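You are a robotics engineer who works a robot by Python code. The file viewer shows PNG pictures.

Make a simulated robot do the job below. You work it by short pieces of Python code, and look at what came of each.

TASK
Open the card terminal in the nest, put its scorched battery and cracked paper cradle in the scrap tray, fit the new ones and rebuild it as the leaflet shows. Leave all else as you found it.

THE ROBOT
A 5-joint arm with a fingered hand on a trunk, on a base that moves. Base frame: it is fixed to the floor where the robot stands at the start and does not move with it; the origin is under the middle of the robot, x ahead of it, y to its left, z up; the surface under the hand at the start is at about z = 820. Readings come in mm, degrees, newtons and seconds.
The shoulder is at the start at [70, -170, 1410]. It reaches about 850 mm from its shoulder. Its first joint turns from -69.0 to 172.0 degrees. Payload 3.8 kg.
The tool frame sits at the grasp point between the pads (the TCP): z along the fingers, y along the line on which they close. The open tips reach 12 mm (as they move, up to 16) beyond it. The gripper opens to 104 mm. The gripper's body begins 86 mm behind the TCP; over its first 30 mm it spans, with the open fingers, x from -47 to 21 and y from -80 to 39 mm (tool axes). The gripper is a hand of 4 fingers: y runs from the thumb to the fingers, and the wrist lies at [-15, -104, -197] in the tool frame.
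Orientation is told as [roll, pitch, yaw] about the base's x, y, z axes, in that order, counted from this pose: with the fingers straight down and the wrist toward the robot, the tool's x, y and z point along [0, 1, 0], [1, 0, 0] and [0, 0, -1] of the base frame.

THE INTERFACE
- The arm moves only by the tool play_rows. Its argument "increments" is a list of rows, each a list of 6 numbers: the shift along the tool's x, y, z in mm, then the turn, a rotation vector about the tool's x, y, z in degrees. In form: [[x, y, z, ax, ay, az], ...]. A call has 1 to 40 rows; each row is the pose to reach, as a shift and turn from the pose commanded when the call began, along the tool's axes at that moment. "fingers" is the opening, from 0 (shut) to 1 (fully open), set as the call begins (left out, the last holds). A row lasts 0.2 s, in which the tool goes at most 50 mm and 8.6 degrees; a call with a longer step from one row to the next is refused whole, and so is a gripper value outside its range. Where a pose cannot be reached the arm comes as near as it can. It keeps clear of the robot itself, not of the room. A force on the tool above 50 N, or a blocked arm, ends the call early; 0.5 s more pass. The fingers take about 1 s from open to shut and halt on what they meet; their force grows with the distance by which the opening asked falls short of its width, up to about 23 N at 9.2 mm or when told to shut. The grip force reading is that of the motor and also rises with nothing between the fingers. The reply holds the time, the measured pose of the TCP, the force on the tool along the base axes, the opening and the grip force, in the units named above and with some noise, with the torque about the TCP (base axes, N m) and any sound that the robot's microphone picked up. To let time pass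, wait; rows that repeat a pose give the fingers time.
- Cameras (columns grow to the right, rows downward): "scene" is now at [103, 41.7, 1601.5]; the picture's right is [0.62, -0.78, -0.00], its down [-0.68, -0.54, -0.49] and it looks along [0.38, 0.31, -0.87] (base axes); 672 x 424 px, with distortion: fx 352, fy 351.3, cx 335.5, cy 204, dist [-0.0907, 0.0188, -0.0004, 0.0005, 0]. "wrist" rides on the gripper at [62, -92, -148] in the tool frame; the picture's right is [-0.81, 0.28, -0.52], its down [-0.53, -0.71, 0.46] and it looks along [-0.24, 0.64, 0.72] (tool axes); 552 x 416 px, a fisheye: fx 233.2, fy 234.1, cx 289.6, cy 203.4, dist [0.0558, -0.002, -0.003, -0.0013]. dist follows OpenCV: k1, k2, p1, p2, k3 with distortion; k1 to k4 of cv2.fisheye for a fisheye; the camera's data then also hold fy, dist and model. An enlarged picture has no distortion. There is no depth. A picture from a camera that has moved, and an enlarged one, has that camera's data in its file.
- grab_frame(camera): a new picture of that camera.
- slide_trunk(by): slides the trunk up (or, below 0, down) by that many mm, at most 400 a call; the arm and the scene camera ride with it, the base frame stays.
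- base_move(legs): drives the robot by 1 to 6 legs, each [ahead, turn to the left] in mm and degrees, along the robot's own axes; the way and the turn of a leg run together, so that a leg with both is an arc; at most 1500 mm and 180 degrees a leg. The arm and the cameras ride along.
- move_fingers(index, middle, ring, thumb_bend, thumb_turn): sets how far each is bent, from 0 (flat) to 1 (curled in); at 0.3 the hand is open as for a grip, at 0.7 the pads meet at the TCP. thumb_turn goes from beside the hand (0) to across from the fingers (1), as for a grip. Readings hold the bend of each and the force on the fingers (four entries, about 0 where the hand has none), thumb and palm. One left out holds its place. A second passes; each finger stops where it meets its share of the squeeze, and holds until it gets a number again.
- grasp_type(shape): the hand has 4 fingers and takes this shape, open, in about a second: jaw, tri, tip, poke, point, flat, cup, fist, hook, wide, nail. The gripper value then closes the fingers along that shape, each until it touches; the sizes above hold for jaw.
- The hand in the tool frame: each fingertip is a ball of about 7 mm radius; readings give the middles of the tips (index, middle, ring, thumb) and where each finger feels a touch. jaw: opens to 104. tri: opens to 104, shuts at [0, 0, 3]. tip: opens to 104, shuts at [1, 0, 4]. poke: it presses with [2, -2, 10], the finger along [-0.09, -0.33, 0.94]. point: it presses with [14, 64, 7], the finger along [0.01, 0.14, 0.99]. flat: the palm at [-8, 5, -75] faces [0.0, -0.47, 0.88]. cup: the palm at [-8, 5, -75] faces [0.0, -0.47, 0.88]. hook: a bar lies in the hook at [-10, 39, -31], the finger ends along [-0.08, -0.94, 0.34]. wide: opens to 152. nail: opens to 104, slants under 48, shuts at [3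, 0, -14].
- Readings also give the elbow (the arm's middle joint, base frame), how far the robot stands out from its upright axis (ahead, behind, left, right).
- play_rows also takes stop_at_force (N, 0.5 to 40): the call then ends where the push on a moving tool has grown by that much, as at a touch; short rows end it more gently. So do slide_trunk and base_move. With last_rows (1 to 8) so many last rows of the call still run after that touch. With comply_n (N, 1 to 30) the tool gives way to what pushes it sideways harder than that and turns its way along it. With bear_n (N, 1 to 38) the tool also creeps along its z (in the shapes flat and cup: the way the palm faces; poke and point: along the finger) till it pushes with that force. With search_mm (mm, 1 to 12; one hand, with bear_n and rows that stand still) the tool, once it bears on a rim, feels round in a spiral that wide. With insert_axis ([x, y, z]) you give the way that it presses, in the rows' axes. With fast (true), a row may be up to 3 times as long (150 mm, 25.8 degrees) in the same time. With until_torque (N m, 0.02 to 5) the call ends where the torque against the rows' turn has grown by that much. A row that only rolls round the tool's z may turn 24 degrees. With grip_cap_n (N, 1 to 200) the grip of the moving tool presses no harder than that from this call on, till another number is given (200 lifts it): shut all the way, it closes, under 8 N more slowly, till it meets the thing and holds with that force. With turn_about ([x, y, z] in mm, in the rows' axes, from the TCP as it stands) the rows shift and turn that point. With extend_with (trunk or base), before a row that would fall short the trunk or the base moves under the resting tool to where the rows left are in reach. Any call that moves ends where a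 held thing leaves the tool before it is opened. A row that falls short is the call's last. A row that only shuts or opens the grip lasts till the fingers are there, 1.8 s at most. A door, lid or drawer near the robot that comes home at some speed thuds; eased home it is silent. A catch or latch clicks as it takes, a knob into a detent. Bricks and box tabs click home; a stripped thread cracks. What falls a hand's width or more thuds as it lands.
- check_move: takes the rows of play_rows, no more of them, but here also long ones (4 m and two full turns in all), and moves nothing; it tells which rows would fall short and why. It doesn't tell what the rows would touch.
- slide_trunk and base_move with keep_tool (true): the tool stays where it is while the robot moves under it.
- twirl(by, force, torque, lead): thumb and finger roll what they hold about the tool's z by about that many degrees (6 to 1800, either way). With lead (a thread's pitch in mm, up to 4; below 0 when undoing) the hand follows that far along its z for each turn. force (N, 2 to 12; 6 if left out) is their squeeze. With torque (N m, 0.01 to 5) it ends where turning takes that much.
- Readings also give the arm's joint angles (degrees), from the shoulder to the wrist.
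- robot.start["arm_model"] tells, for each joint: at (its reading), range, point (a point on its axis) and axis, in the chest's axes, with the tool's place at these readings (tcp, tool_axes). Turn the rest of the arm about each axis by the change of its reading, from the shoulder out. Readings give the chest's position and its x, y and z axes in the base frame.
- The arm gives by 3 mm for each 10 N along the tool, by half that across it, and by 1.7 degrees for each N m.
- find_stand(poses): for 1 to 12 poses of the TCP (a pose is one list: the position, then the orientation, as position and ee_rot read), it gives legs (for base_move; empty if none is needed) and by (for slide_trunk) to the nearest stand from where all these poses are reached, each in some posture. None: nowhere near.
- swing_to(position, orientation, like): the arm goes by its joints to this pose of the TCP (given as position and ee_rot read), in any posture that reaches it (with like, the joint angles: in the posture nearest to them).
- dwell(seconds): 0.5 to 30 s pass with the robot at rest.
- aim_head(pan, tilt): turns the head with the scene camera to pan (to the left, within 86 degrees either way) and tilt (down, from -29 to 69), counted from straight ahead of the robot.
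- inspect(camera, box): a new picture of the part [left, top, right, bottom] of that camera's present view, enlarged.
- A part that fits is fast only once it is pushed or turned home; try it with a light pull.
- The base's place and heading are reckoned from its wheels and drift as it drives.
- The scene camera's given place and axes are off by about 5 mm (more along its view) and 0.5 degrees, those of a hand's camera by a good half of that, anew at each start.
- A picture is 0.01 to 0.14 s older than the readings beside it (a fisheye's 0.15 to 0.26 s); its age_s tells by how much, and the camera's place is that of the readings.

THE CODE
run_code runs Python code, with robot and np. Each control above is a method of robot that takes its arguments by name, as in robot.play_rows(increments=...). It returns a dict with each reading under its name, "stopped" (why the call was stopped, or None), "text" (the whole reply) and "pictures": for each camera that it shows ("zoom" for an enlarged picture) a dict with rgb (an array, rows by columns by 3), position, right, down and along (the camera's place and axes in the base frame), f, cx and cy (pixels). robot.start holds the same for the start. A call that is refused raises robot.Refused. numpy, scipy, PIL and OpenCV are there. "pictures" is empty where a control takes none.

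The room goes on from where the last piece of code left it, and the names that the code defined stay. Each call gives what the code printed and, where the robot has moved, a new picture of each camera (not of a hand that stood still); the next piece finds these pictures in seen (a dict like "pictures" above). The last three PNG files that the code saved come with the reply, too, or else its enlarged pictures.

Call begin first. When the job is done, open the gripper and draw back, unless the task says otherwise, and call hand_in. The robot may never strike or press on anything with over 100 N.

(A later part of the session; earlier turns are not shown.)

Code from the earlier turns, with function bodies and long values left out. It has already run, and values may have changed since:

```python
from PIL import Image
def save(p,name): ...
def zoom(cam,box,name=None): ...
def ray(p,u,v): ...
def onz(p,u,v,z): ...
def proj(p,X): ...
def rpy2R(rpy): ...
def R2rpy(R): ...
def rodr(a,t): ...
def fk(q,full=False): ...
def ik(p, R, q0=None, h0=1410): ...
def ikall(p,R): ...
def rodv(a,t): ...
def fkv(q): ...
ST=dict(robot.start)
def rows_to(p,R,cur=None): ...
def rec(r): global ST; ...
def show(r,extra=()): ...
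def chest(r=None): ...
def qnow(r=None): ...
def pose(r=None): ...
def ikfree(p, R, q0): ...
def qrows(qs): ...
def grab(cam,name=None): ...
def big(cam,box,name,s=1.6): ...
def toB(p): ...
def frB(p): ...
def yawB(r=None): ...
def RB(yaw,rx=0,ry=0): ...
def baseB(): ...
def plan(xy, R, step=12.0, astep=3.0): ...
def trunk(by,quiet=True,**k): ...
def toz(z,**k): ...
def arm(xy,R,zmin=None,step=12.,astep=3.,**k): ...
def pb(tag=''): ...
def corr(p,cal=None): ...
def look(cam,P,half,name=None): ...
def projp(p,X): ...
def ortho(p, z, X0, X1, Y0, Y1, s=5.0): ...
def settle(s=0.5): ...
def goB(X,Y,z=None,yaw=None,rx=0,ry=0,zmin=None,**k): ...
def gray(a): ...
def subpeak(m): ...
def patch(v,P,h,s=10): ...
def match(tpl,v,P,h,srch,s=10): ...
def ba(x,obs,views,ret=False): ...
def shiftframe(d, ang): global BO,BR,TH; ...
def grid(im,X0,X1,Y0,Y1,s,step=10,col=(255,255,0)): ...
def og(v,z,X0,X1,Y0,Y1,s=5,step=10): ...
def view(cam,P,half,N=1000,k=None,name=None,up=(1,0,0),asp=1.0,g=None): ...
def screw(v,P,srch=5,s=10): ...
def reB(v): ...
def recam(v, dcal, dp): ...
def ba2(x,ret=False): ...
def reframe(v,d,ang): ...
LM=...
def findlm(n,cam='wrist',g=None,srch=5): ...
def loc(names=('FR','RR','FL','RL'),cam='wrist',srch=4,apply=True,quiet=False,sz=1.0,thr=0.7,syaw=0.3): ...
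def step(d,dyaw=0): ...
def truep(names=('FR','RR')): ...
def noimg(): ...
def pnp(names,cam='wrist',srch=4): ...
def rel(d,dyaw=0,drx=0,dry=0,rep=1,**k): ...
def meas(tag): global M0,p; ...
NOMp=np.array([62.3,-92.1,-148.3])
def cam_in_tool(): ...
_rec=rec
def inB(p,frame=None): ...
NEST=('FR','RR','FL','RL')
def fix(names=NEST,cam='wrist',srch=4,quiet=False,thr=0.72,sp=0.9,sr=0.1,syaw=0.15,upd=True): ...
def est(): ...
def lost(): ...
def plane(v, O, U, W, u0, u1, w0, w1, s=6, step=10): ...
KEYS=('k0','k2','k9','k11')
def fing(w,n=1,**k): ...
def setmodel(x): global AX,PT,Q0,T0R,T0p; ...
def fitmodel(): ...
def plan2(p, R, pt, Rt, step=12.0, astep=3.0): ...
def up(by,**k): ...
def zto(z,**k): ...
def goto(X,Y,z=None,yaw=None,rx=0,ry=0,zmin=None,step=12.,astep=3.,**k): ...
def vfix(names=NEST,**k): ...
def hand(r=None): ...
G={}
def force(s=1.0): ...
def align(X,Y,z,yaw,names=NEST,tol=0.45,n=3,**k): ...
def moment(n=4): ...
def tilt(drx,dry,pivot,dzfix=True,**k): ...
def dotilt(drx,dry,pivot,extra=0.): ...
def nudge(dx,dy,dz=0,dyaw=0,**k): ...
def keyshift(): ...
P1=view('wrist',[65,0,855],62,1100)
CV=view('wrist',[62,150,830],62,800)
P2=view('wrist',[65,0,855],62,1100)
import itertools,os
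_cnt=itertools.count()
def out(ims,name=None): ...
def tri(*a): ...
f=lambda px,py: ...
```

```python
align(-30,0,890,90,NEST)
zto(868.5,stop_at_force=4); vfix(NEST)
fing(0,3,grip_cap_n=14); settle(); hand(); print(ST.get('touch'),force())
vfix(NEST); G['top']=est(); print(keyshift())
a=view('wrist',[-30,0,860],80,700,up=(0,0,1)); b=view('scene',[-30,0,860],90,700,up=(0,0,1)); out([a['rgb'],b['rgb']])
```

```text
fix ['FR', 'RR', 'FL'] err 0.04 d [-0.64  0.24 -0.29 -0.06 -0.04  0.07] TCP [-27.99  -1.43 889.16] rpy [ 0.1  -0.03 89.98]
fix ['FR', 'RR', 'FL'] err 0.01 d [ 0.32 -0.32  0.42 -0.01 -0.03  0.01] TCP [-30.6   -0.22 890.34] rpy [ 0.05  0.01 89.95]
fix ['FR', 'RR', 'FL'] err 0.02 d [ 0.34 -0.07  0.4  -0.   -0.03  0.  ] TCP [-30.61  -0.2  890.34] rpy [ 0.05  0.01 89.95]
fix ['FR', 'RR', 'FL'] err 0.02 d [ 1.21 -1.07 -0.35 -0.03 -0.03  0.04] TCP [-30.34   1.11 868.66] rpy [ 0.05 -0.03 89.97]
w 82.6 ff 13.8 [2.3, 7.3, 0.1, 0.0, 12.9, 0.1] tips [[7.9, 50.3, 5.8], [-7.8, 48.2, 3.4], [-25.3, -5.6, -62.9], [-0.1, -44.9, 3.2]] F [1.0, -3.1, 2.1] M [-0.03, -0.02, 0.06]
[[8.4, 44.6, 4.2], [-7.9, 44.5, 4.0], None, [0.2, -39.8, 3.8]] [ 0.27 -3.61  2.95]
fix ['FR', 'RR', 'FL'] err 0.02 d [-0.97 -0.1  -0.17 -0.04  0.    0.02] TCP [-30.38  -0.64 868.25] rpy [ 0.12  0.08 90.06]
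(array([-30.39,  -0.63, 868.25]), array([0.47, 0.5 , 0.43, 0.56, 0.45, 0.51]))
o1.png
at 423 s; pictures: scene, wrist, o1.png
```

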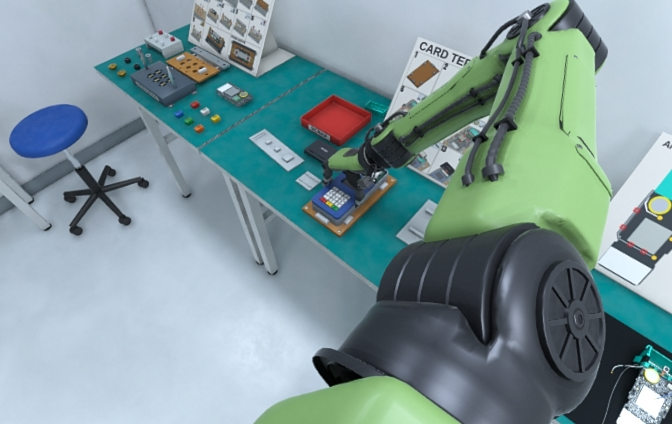

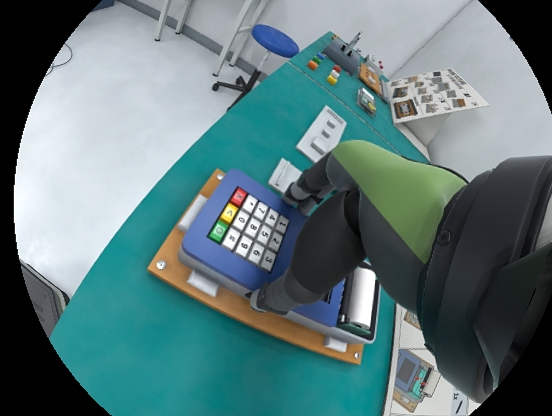

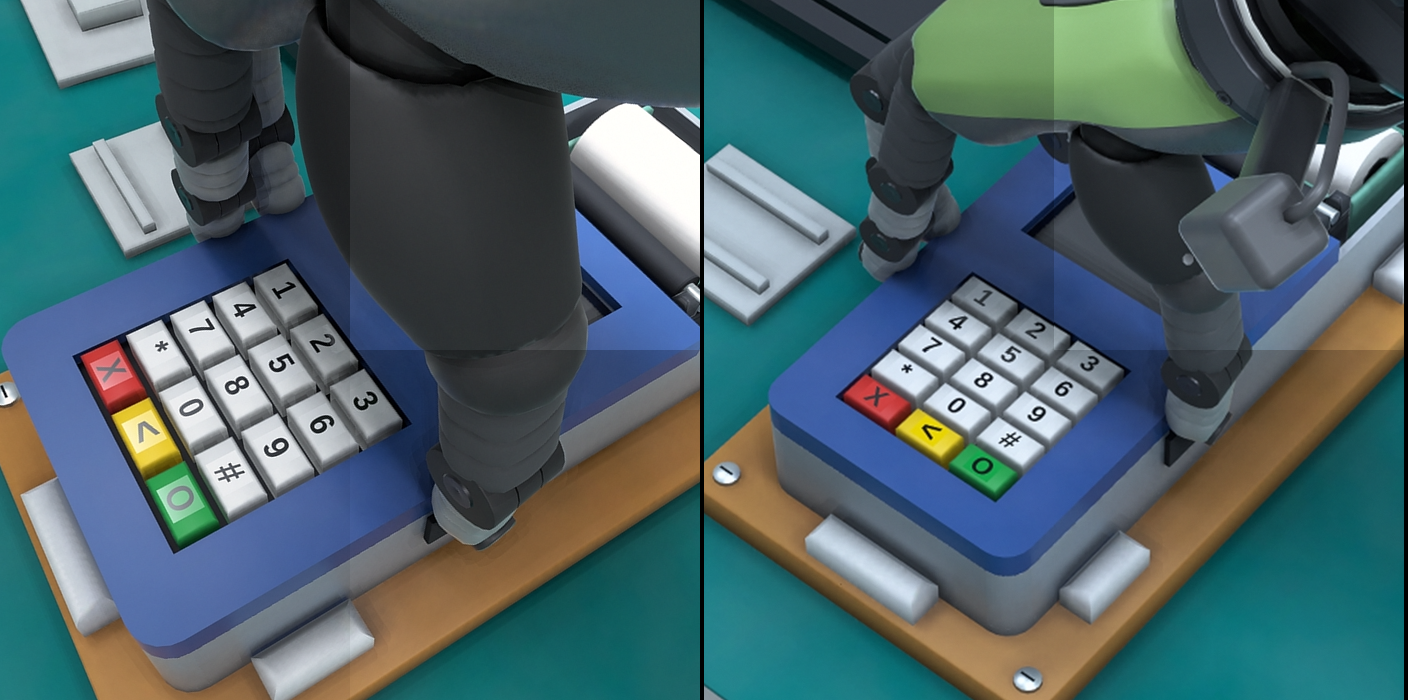

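```python
def grip(cap=12,first=4):
    fing(0,3,grip_cap_n=first); settle()
    if cap>first: fing(0,2,grip_cap_n=cap)
    f=force(); hand(); print('touch',ST.get('touch'),'F',f); return f
fing(1,3); vfix(NEST)
p=est()[0]; nudge(0,0.3-p[1],869-p[2]); vfix(NEST)
grip(14); vfix(NEST); G['top']=est(); noimg()
```

```text
fix ['FR', 'RR', 'FL'] err 0.02 d [-0.41  0.29  0.47 -0.   -0.02 -0.06] TCP [-30.2   -0.02 867.82] rpy [ 0.05 -0.02 89.96]
fix ['FR', 'RR', 'FL'] err 0.01 d [-1.   -0.99 -0.2  -0.04  0.03  0.02] TCP [-29.95   0.08 868.61] rpy [ 0.06 -0.03 89.95]
w 76.7 ff 13.6 [6.6, 5.4, 0.1, 0.1, 15.0, 0.1] tips [[9.5, 48.6, 4.2], [-8.4, 48.4, 3.8], [-25.6, -5.0, -64.8], [0.2, -44.3, 3.7]] F [1.2, -2.6, 2.2] M [-0.14, -0.04, -0.06]
touch [[8.9, 44.6, 4.2], [-9.2, 44.0, 3.6], None, [0.3, -40.3, 4.1]] F [ 0.57 -2.81  2.16]
fix ['FR', 'RR', 'FL'] err 0.03 d [-0.04 -0.71 -0.23 -0.03  0.02 -0.04] TCP [-30.06  -0.35 868.87] rpy [ 0.04  0.14 89.96]
at 432 s; pictures: scene, wrist, a.png
```

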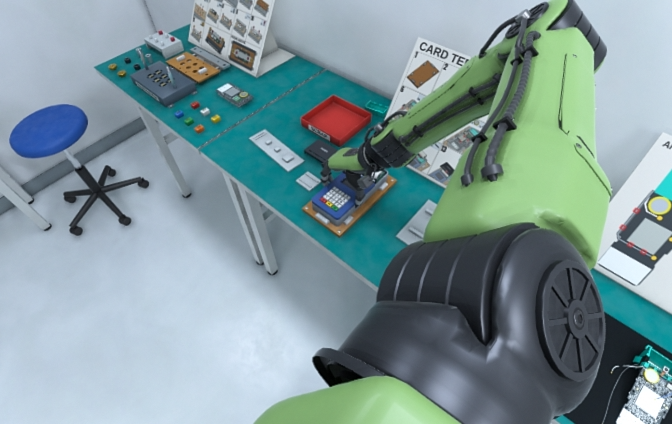

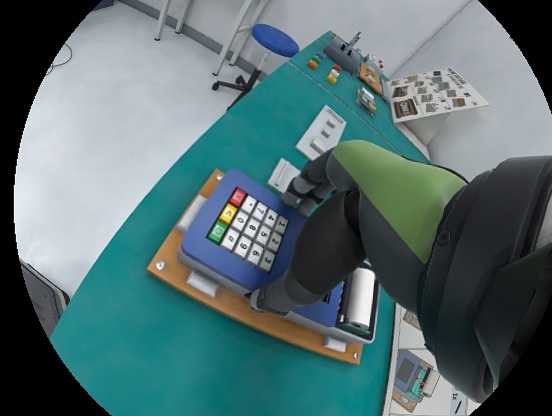

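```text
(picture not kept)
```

```python
NOMp=NOMp+[0,1.0,0]; fix(NEST); G['top']=est()
for i in range(4):
    r=up(1); f=force(); print(f,keyshift())
    if 'pop' in r['text'] or 'pop' in ST['text']: break
noimg()
```

```text
fix ['FR', 'RR', 'FL'] err 0.03 d [-0.01 -0.64 -0.28 -0.03  0.02 -0.04] TCP [-30.06  -1.35 868.88] rpy [ 0.04  0.14 89.96]
[-0.49 -3.07  2.07] (array([-29.9 ,  -1.18, 869.93]), array([0.37, 0.44, 0.32, 0.47, 0.29, 0.43]))
[-0.11 -2.04  3.58] (array([-30.2 ,  -0.84, 871.61]), array([0.39, 0.44, 0.3 , 0.48, 0.37, 0.4 ]))
[-0.03 -2.34  3.01] (array([-30.28,  -0.68, 871.79]), array([0.39, 0.44, 0.31, 0.48, 0.36, 0.41]))
[-0.04 -2.41  7.49] (array([-30.15,  -0.76, 874.71]), array([0.34, 0.44, 0.34, 0.41, 0.39, 0.4 ]))
at 438 s; pictures: scene, wrist, a.png
```

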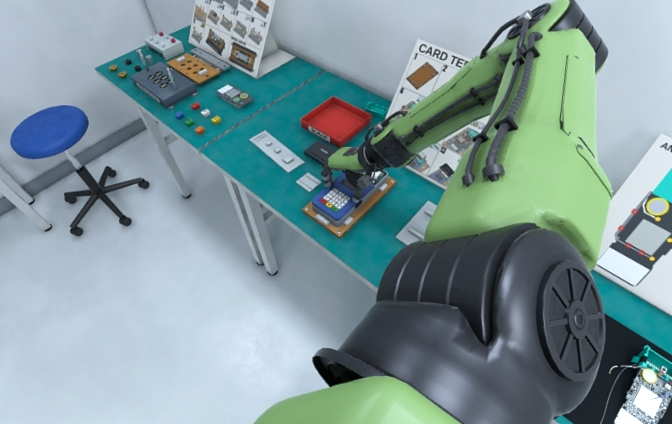

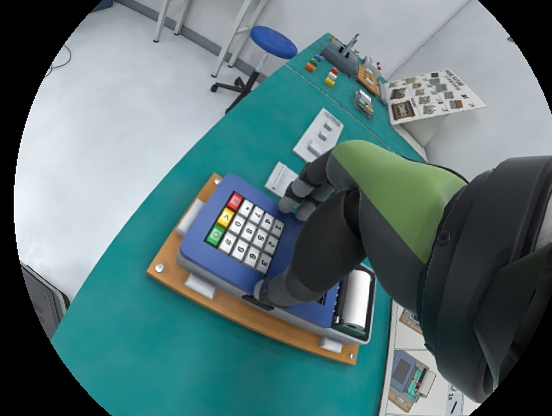

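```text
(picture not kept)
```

```python
hand(); print(ST.get('touch'))
a=view('scene',[-30,0,865],60,700,up=(0,0,1))
fing(1,3); up(12); fing(0.62,3,grip_cap_n=200); vfix(NEST); hand()
r=up(-16,stop_at_force=2); f=force(); fix(NEST); hand(); print(ST.get('touch'),f)
up(-1); f=force(); fix(NEST); hand(); print(ST.get('touch'),f)
b=view('scene',[-30,0,865],60,700,up=(0,0,1)); out([a['rgb'],b['rgb']])
up(10)
```

```text
w 66.3 ff 14.2 [4.5, 7.6, 0.0, 0.0, 11.7, 0.1] tips [[9.2, 40.3, 3.9], [-9.3, 42.7, 3.9], [-24.7, -5.3, -63.7], [0.3, -38.1, 2.9]] F [-0.2, -2.7, 8.6] M [0.13, -0.02, -0.07]
[[11.0, 41.7, 11.2], [-7.5, 43.1, 11.9], None, [-3.4, -39.7, 10.7]]
fix ['FR', 'RR', 'FL'] err 0.01 d [ 0.1   0.02 -0.15 -0.01 -0.02  0.  ] TCP [-29.62   0.04 885.5 ] rpy [ 0.11  0.   89.97]
w 65.5 ff 0.0 [0.0, 0.0, 0.0, 0.0, 0.0, 0.0] tips [[9.0, 40.1, 4.2], [-9.5, 40.1, 4.5], [-25.4, -6.7, -55.5], [-0.1, -39.9, 2.7]] F [-0.4, 0.9, 0.4] M [-0.03, -0.02, 0.01]
t 444.2 pos [498.6, 186.6, 876.2] rot [0.1, -0.1, 98.5] F [-0.3, -0.4, -0.3] w 65.6 h 1293.9 q [-53.2, 98.7, 98.7, -10.5, 101.2] stop the force on the tool changed by as much as was asked; the commanded pose is now the measured one
fix ['FR', 'RR', 'FL'] err 0.04 d [-0.59  1.05 -0.8  -0.03 -0.03  0.05] TCP [-29.66   0.54 876.77] rpy [ 0.05 -0.16 89.98]
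w 65.6 ff 0.1 [0.1, 0.6, 0.0, 0.0, 0.0, 0.0] tips [[9.0, 40.1, 4.2], [-9.5, 40.1, 4.5], [-25.4, -6.7, -55.5], [0.2, -40.8, 3.7]] F [0.0, 0.1, 0.2] M [0.01, -0.03, 0.04]
[None, [-11.9, 38.6, 10.9], None, None] [-0.18 -0.44  0.6 ]
fix ['FR', 'RR', 'FL'] err 0.03 d [-0.07  0.19  0.09  0.01  0.01 -0.07] TCP [-29.6    0.91 876.15] rpy [-0.08 -0.39 89.94]
w 65.3 ff 0.1 [0.0, 4.4, 0.0, 0.0, 0.0, 0.1] tips [[9.0, 40.1, 4.2], [-8.9, 38.9, 4.1], [-25.4, -6.7, -55.5], [0.2, -40.8, 3.7]] F [-0.5, 0.4, 3.4] M [0.13, -0.01, 0.02]
[None, [-10.7, 39.2, 12.2], None, None] [0.38 0.11 3.43]
o2.png
at 449 s; pictures: scene, wrist, o2.png
```

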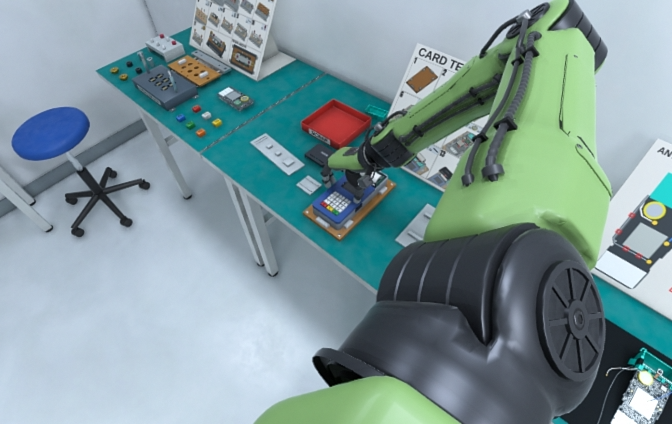

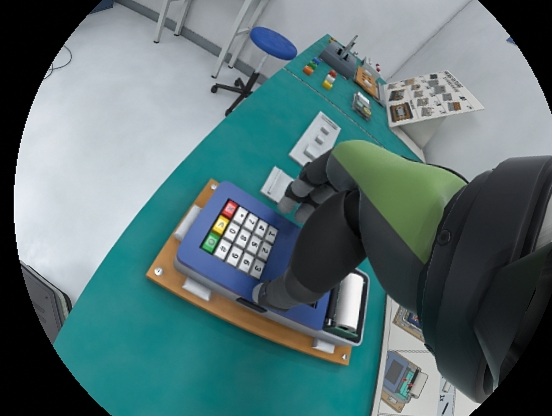

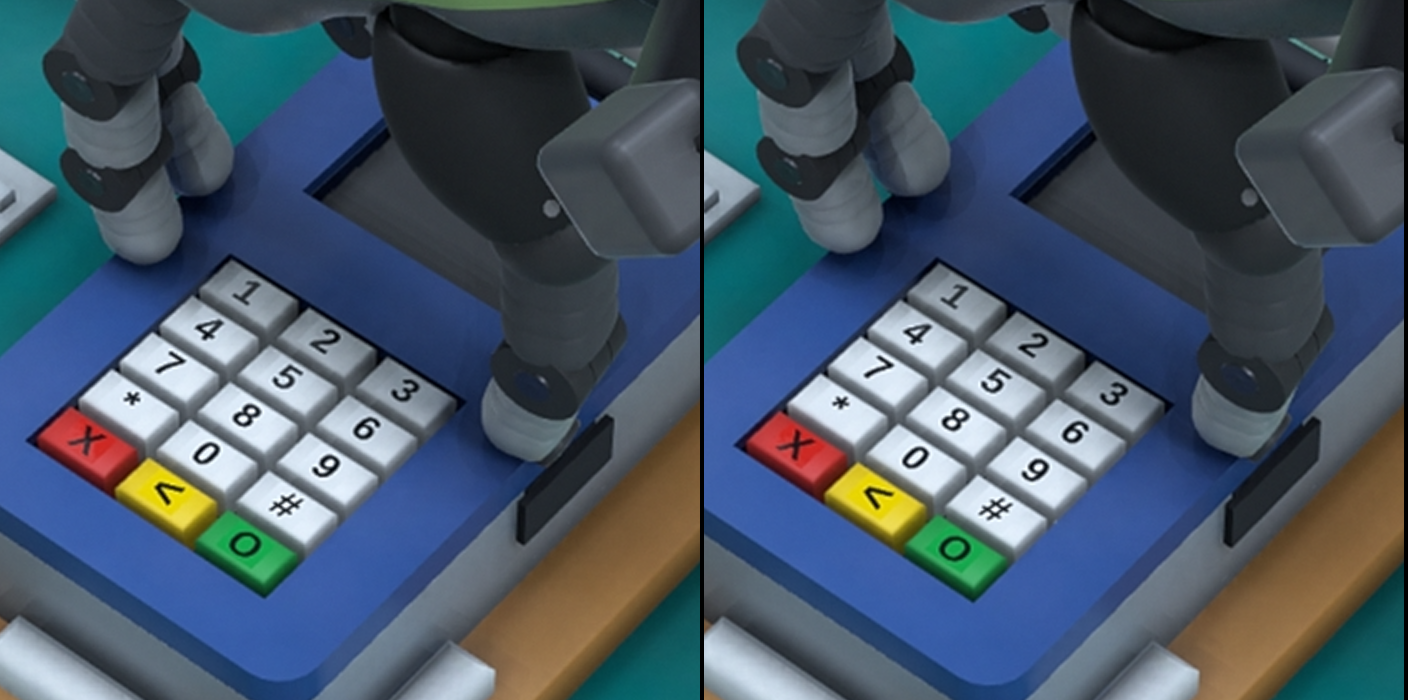

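```python
fing(1,3,grip_cap_n=200)
align(2,0.3,882,90,NEST,tol=0.6,n=2,quiet=True)
zto(865.8,stop_at_force=4); vfix(NEST)
grip(12); vfix(NEST); G['top']=est()
def heard(*rs): return [l for r in rs for l in r['text'].split('\n') if 'heard' in l]
for i in range(4):
    r=up(1); f=force(); h=heard(r,ST); print(f,keyshift(),h)
    if h: break
hand(); print(ST.get('touch')); noimg()
```

```text
fix ['FR', 'RR'] err 0.02 d [ 1.29  0.4   0.32  0.02 -0.08  0.19] TCP [  1.01   1.   865.78] rpy [-0.06 -0.12 89.95]
w 80.3 ff 11.7 [5.3, 5.8, 0.0, 0.0, 10.9, 0.0] tips [[9.1, 45.7, 4.1], [-8.2, 45.6, 3.2], [-24.3, -3.5, -65.3], [-0.6, -47.9, 2.8]] F [0.0, -0.4, -0.1] M [0.03, -0.01, -0.01]
touch [[8.4, 40.8, 3.8], [-9.5, 40.6, 4.5], None, [0.4, -43.7, 1.9]] F [0.07 0.03 0.11]
fix ['FR', 'RR'] err 0.02 d [ 1.29  0.34  0.33  0.02 -0.08  0.18] TCP [  1.08   1.01 865.76] rpy [-0.05 -0.11 89.93]
[-0.38  0.21 -1.4 ] (array([  1.38,   0.88, 866.27]), array([ 0.73, -0.52,  0.55, -0.64,  0.76, -0.69])) []
[-0.85  0.26 -3.44] (array([  2.09,   0.73, 867.48]), array([1.35, 0.22, 1.14, 0.88, 0.91, 0.45])) []
[-0.56  0.15 -2.96] (array([  1.93,   0.73, 867.53]), array([ 1.4 , -0.18,  1.12,  0.29,  1.03, -0.08])) []
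[-0.23  0.18 -3.08] (array([  1.57,   1.18, 868.65]), array([1.66, 0.64, 0.84, 1.44, 0.96, 0.68])) []
w 79.0 ff 11.9 [5.9, 5.2, 0.1, 0.0, 11.2, 0.0] tips [[9.0, 44.4, 4.1], [-9.0, 44.5, 4.6], [-24.3, -3.5, -65.3], [-0.6, -49.3, 2.7]] F [-0.2, -0.1, -3.1] M [-0.02, 0.01, -0.03]
[[9.3, 41.3, 4.3], [-8.8, 40.3, 3.9], None, [-0.4, -43.4, 1.7]]
at 470 s; pictures: scene, wrist, a.png
```

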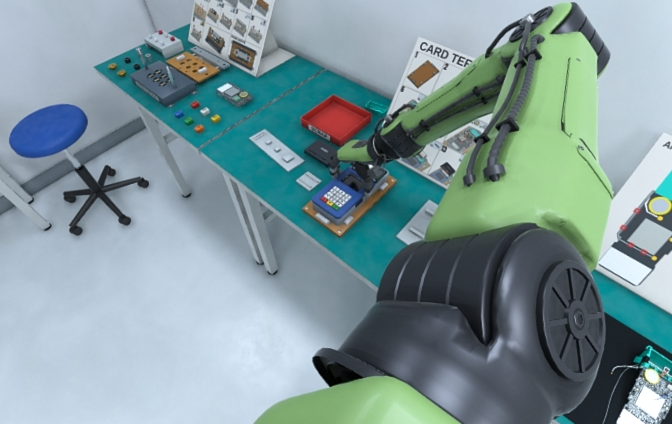

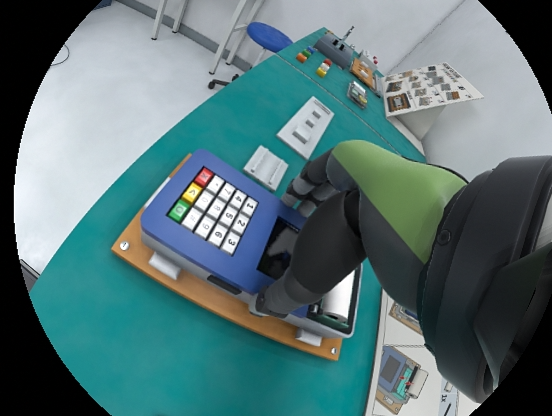

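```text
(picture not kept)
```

```python
up(-3); print(force()); fing(1,3,grip_cap_n=200); up(16)
align(-70,0.3,882,90,NEST,tol=0.6,n=2,quiet=True)
zto(865.8,stop_at_force=4); vfix(NEST)
grip(16); vfix(NEST); G['top']=est()
for d in (-1.5,-1.2,-1.0):
    nudge(d,0); f=force(); print(f,heard(ST))
    if f[0]>5: break
hand(); print(ST.get('touch')); noimg()
```

```text
[ 0.   -0.17 -1.14]
fix ['FR', 'RR', 'FL'] err 0.02 d [-0.98  0.77 -0.36 -0.    0.01  0.03] TCP [-70.18   0.18 866.26] rpy [ 0.06 -0.05 89.94]
w 76.5 ff 16.2 [7.9, 8.0, 0.0, 0.0, 16.2, 0.0] tips [[8.1, 47.3, 4.1], [-8.2, 47.6, 4.5], [-25.5, -4.5, -64.9], [0.0, -47.0, 3.1]] F [0.3, -0.4, -1.1] M [0.03, -0.01, 0.0]
touch [[8.0, 42.0, 3.6], [-8.0, 41.6, 4.1], None, [-0.6, -41.8, 2.9]] F [ 0.02 -0.24 -0.08]
fix ['FR', 'RR', 'FL'] err 0.02 d [-0.82  0.62 -0.34 -0.01  0.    0.03] TCP [-70.22   0.02 866.26] rpy [ 0.07 -0.08 89.93]
[0.96 0.02 0.04] []
[ 2.47 -0.41  0.61] []
[ 2.77 -0.71  0.77] []
w 76.5 ff 15.5 [7.8, 8.2, 0.0, 0.0, 16.2, 0.1] tips [[8.9, 46.9, 3.5], [-10.2, 47.2, 4.2], [-24.7, -4.3, -65.9], [0.0, -47.0, 3.1]] F [2.7, 0.5, 0.9] M [0.01, 0.01, -0.06]
[[8.7, 41.4, 3.9], [-9.7, 41.6, 4.1], None, [0.1, -42.0, 2.3]]
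at 491 s; pictures: scene, wrist, a.png
```

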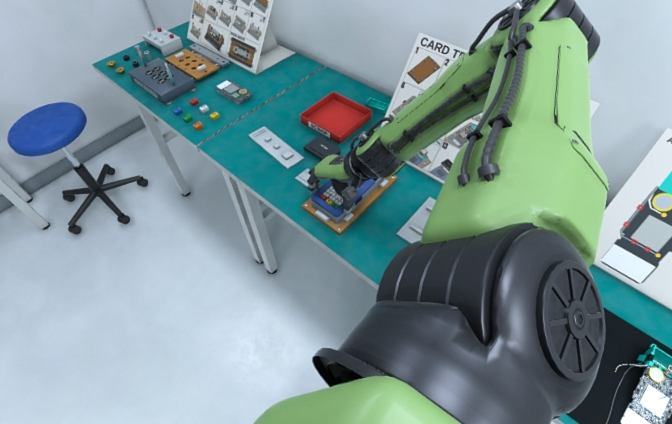

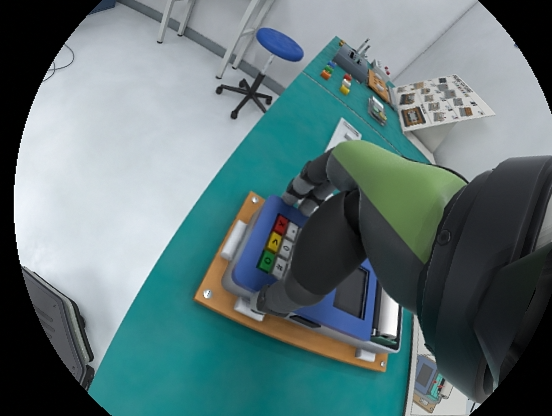

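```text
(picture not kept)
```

```python
for d in (-1.3,-1.0,-1.0):
    nudge(d,0); h=heard(ST); f=force(); h+=heard(ST); print(f,h)
    if f[0]>5 or h: break
print(keyshift())
if not h:
  for i in range(4):
    r=up(1); f=force(); h=heard(r,ST); print(f,keyshift(),h)
    if h: break
hand(); print(ST.get('touch'))
a=view('wrist',[-50,-20,860],70,700,up=(0,0,1)); b=view('scene',[-40,0,860],90,700,up=(0,0,1)); out([a['rgb'],b['rgb']])
```

```text
[ 3.79  1.08 -1.3 ] []
[ 5.65  0.47 -1.02] []
(array([-73.07,  -0.08, 866.63]), array([-5.  , -3.04, -0.15, -0.07, -0.2 , -0.15]))
[ 5.53 -0.9  -2.4 ] (array([-72.91,   0.11, 866.81]), array([-5.  , -3.  , -0.14, -0.04, -0.18, -0.15])) []
[ 5.51  0.1  -4.15] (array([-72.63,   0.07, 868.01]), array([-5.  , -2.58,  0.4 ,  0.68,  0.36,  0.39])) []
[ 6.24  0.37 -3.77] (array([-72.66,  -0.11, 868.  ]), array([-5.  , -2.77,  0.44,  0.64,  0.38,  0.31])) []
[ 5.3   0.55 -4.14] (array([-72.55,  -0.17, 869.24]), array([-4.41, -2.37,  1.14,  1.4 ,  1.15,  0.8 ])) []
w 77.6 ff 15.8 [8.5, 8.2, 0.0, 0.0, 16.5, 0.0] tips [[8.2, 47.0, 4.7], [-9.1, 46.4, 3.9], [-24.7, -4.3, -65.9], [-0.1, -47.3, 2.2]] F [5.9, 1.1, -4.5] M [0.0, -0.02, 0.0]
[[8.6, 41.6, 4.5], [-8.7, 41.7, 4.1], None, [0.7, -42.3, 3.1]]
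o3.png
at 500 s; pictures: scene, wrist, o3.png
```

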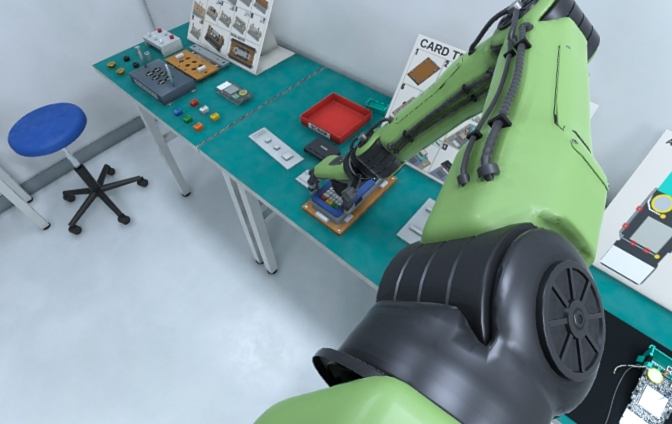

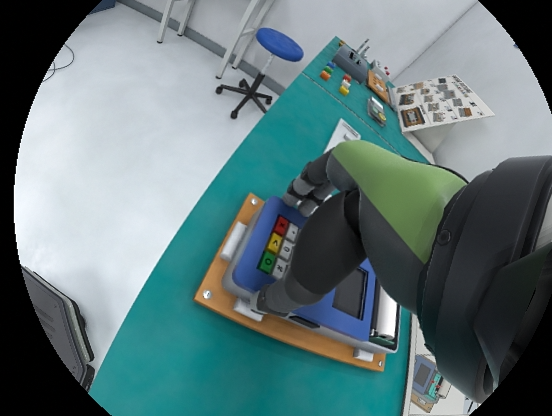

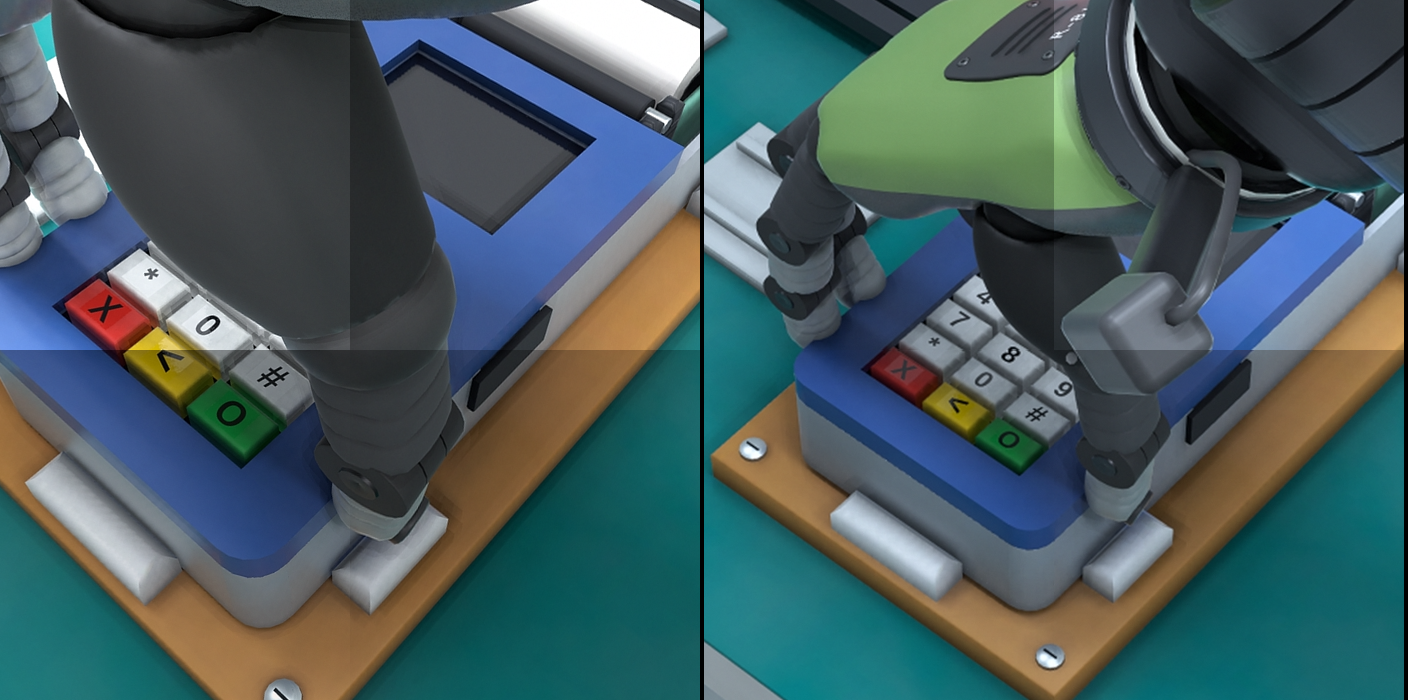

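```python
up(-2.8); print(force())
nudge(-0.6,0,0,2.5); print(moment(3),heard(ST))
nudge(0,0,0,2.0); print(moment(3),heard(ST)); hand()
def keyshift():
    fix(NEST,quiet=True); return est()[0],np.array([(findlm(k)[0]-LM[k]['P'])[:2] for k in KEYS[2:]]).ravel()
print(keyshift())
for i in range(4):
    r=up(1); f=force(); h=heard(r,ST); print(f,ST['moment'],keyshift(),h)
    if h: break
hand(); print(ST.get('touch')); noimg()
```

```text
[ 5.34 -0.19 -1.64]
t 503.0 pos [453.6, 179.0, 868.7] rot [-0.2, -0.2, 100.9] F [4.5, -0.4, 0.6] w 77.5 h 1278.6 q [-52.9, 101.0, 107.0, -17.5, 101.4] stop None
   !! heard: pop, pop
(array([ 4.08, -0.5 ,  1.01]), array([  44.95,  -37.14, -116.67])) []
(array([ 3.87, -1.53,  1.  ]), array([  37.06,  -22.46, -160.  ])) []
w 77.3 ff 16.0 [7.8, 7.5, 0.0, 0.0, 16.8, 0.1] tips [[8.1, 46.1, 3.8], [-10.1, 46.3, 3.9], [-24.7, -4.3, -65.9], [0.4, -47.3, 3.2]] F [4.0, -0.6, 1.2] M [0.03, -0.02, -0.14]
(array([-74.55,  -0.3 , 868.07]), array([-1.59,  0.53, -0.64,  0.47]))
[ 4.3  -1.11  0.35] [-0.01, -0.01, -0.12] (array([-74.78,  -0.36, 868.89]), array([-1.59,  0.58, -0.61,  0.44])) []
[ 4.85 -0.82  0.08] [0.01, -0.02, -0.15] (array([-75.01,  -0.16, 870.  ]), array([-1.65,  0.69, -0.73,  0.6 ])) []
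[ 3.37 -1.14  0.21] [-0.01, -0.02, -0.11] (array([-74.7 ,  -0.19, 870.05]), array([-1.6 ,  0.84, -0.56,  0.82])) []
[ 3.55 -0.32  0.02] [0.0, 0.02, -0.13] (array([-75.02,  -0.55, 872.26]), array([-1.69,  1.33, -0.62,  0.77])) []
w 76.3 ff 16.2 [7.7, 8.4, 0.0, 0.0, 16.6, 0.0] tips [[8.1, 46.1, 3.8], [-9.5, 45.6, 4.2], [-24.7, -4.3, -65.9], [-1.1, -46.7, 3.7]] F [3.7, 0.4, 0.2] M [0.0, 0.02, -0.13]
[[7.7, 42.0, 3.9], [-8.7, 42.3, 4.2], None, [-1.1, -41.7, 2.6]]
at 513 s; pictures: scene, wrist, a.png
```

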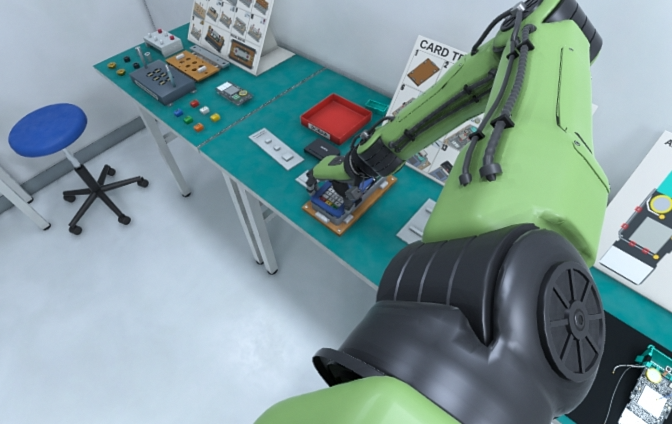

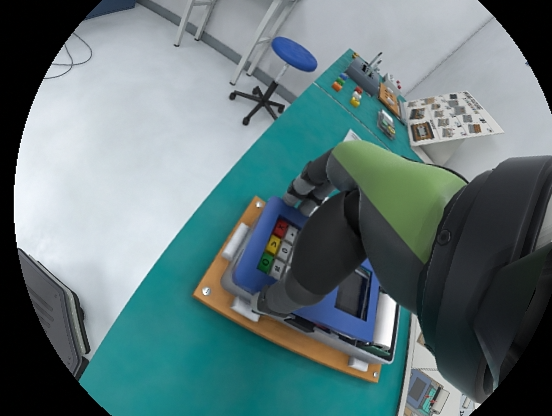

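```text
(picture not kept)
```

```python
a=view('wrist',[-30,-20,860],95,1000,up=(0,0,1)); b=view('scene',[-30,0,860],95,1000,up=(0,0,1)); out([a['rgb'],b['rgb']])
```

```text
o4.png
at 513 s; pictures: none, as the robot has not moved
```

View /workdir/runs/start0/o4.png

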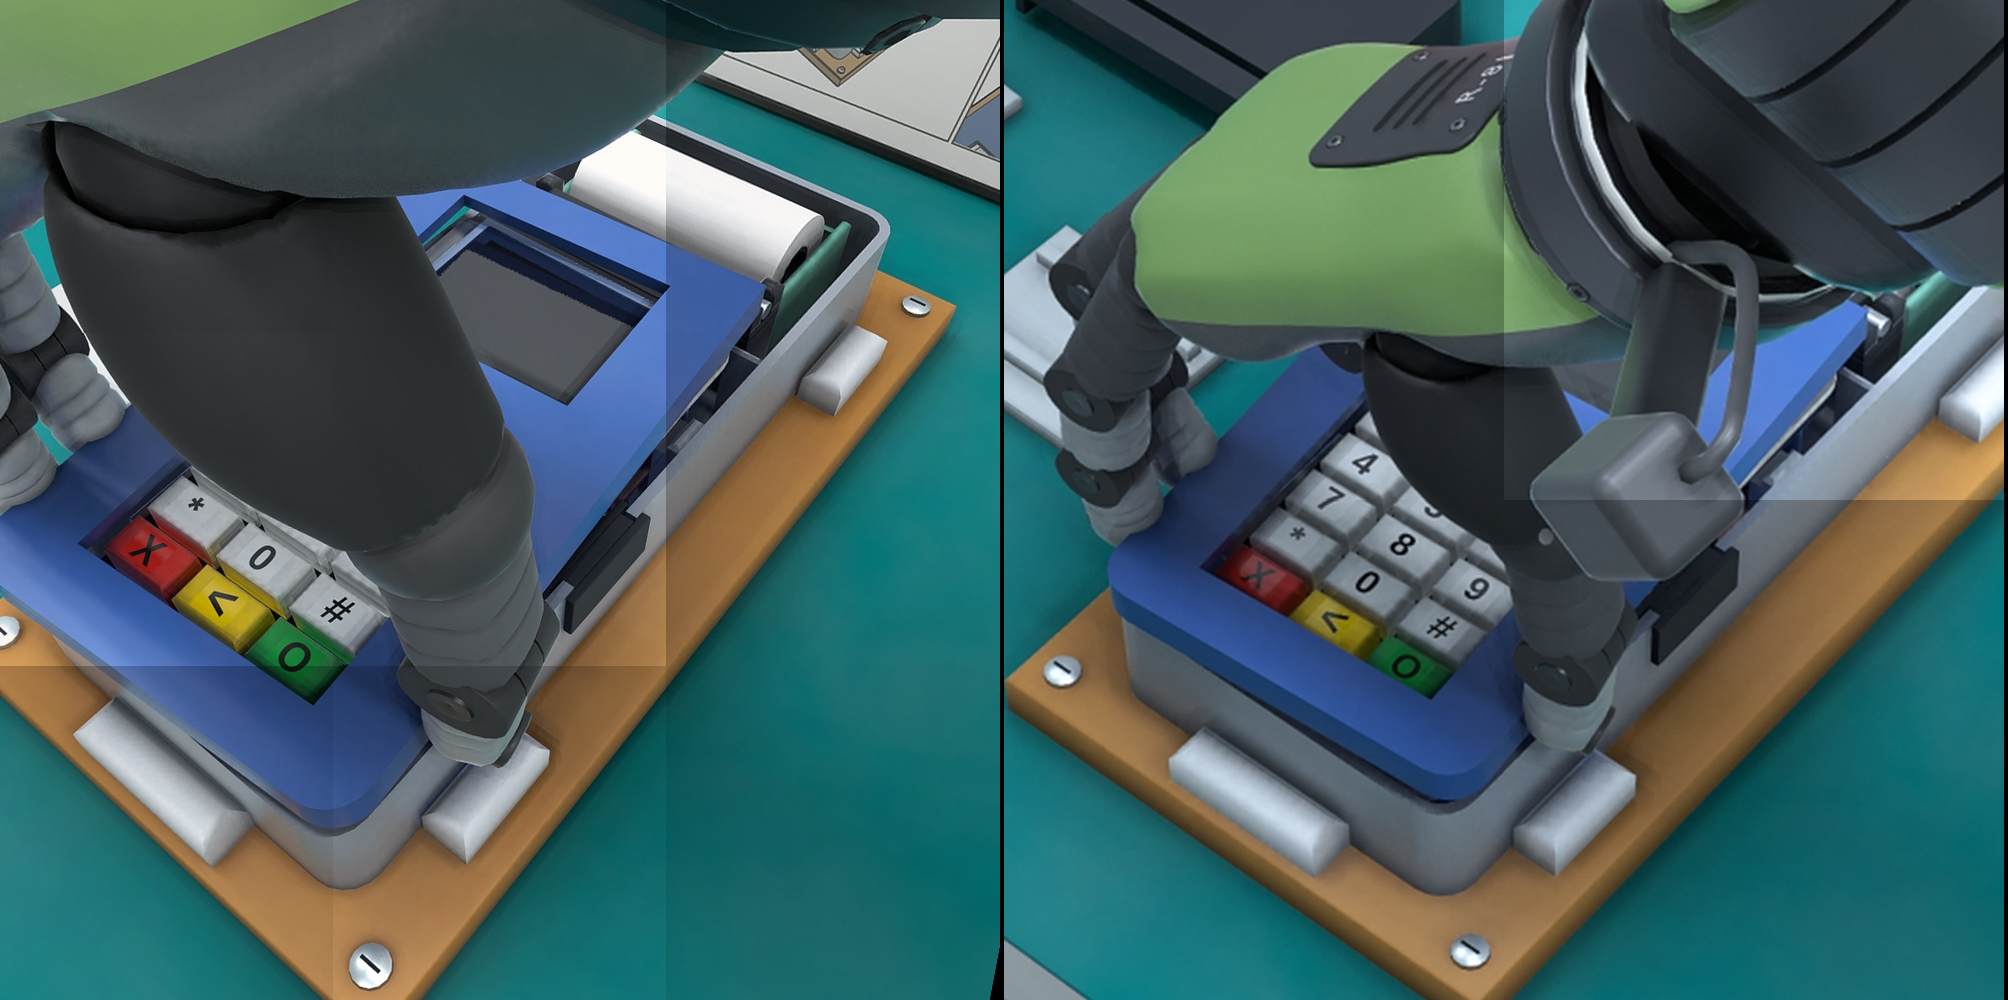

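```python
HEARD=[]
_r0=_rec
def rec(r):
    _r0(r)
    for l in r['text'].split('\n'):
        if 'heard' in l: HEARD.append((r['time'],l)); print('   >>',r['time'],l)
    return r
nudge(2.5,0.2,0,-2.2); print(moment(2))
vfix(NEST); p,R=est()
nudge(-70.6-p[0],-p[1],0,90-R2rpy(R)[2]); print(moment(2)); print(keyshift())
a=view('wrist',[-30,-20,860],95,900,up=(0,0,1)); b=view('scene',[-30,0,860],95,900,up=(0,0,1)); out([a['rgb'],b['rgb']])
```

```text
(array([ 0.18,  0.2 , -0.14]), array([ 4.94, -0.75, 20.  ]))
fix ['FR', 'RR', 'FL'] err 0.03 d [-0.27  0.55  0.37  0.02  0.02  0.03] TCP [-73.89   0.07 872.24] rpy [-0.18 -0.24 92.36]
(array([-0.12,  0.04, -0.11]), array([-16.33,  -7.65,   0.  ]))
(array([-70.22,  -0.3 , 871.35]), array([-1.4 ,  0.12, -0.64,  0.02]))
o5.png
at 517 s; pictures: scene, wrist, o5.png
```

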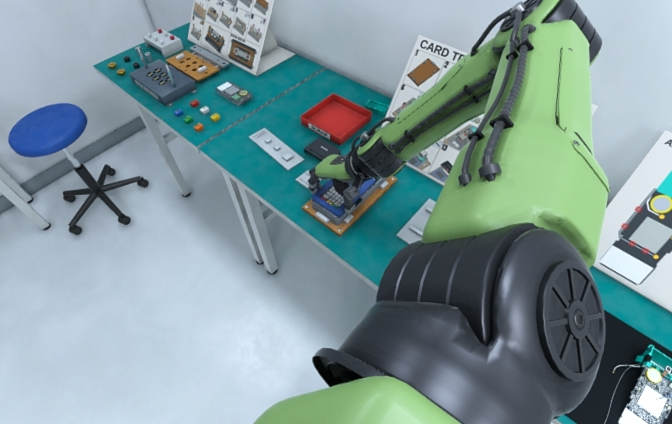

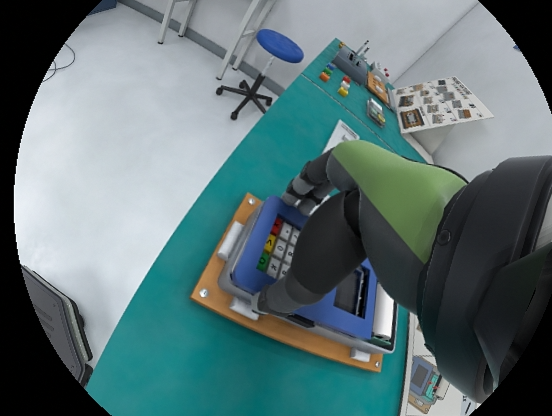

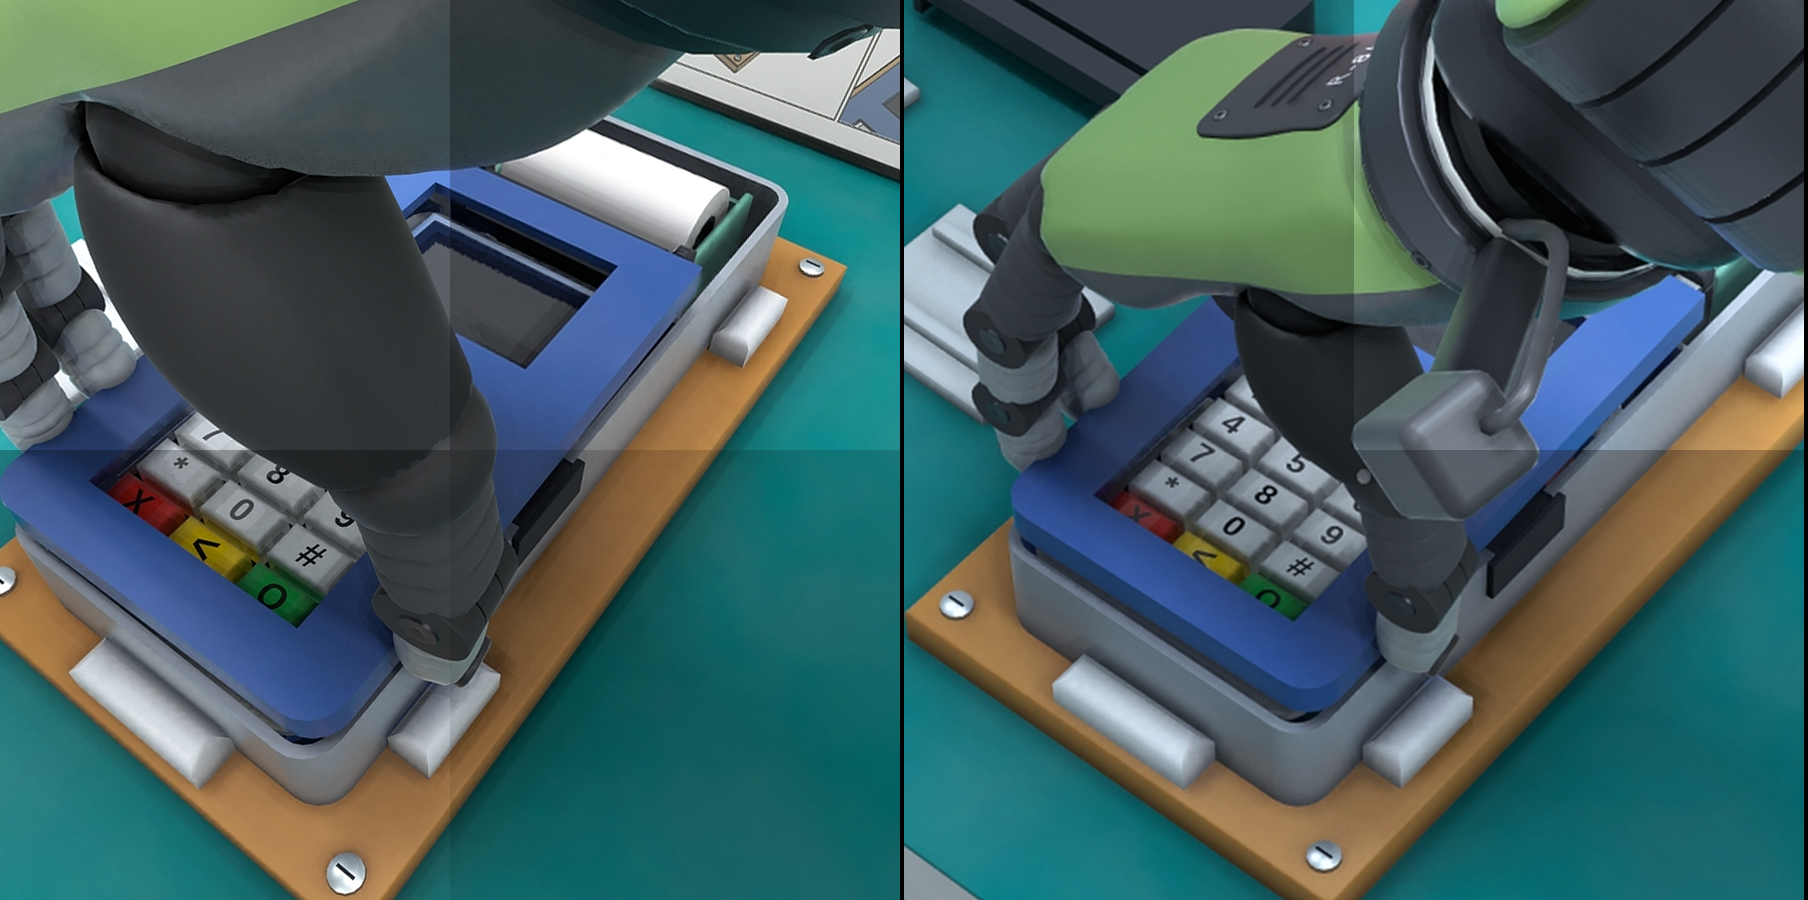

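```python
up(5); print(force()); up(12); print(force()); up(30); print(moment(2)); vfix(NEST)
a=view('wrist',[-30,-10,880],100,900,up=(0,0,1)); b=view('scene',[-30,0,880],105,900,up=(0,0,1)); out([a['rgb'],b['rgb']])
for X,Y,yaw in [(-130,-135,90),(-88,-110,150),(-88,-110,178),(-88,-150,178)]:
    try: rows,dz=plan2(*est(),[X,Y],rpy2R([0,0,yaw])); print(X,Y,yaw,dz.min(),dz[-1],ST['chest position'][2])
    except ValueError as e: print(X,Y,yaw,e)
```

```text
[-0.2  -0.01 -0.43]
[ 0.12 -0.08 -0.4 ]
(array([ 0.19,  0.42, -0.3 ]), array([ 1.04, 40.3 , 10.  ]))
fix ['FR', 'RR', 'FL'] err 0.02 d [ 0.83  0.74 -1.48 -0.   -0.01  0.06] TCP [-70.84  -0.41 918.91] rpy [-0.09 -0.23 90.19]
o6.png
-130 -135 90 -84.24412019056945 -84.24412019056945 1329.8
-88 -110 150 -45.66388973601272 -45.66388973601272 1329.8
-88 -110 178 no reach at t=0.87 q=[-65.77 106.36  89.62  37.29  40.77] e=0.00
-88 -150 178 no reach at t=0.77 q=[-65.35 100.1   92.13  31.35  42.89] e=0.00
at 523 s; pictures: scene, wrist, o6.png
```

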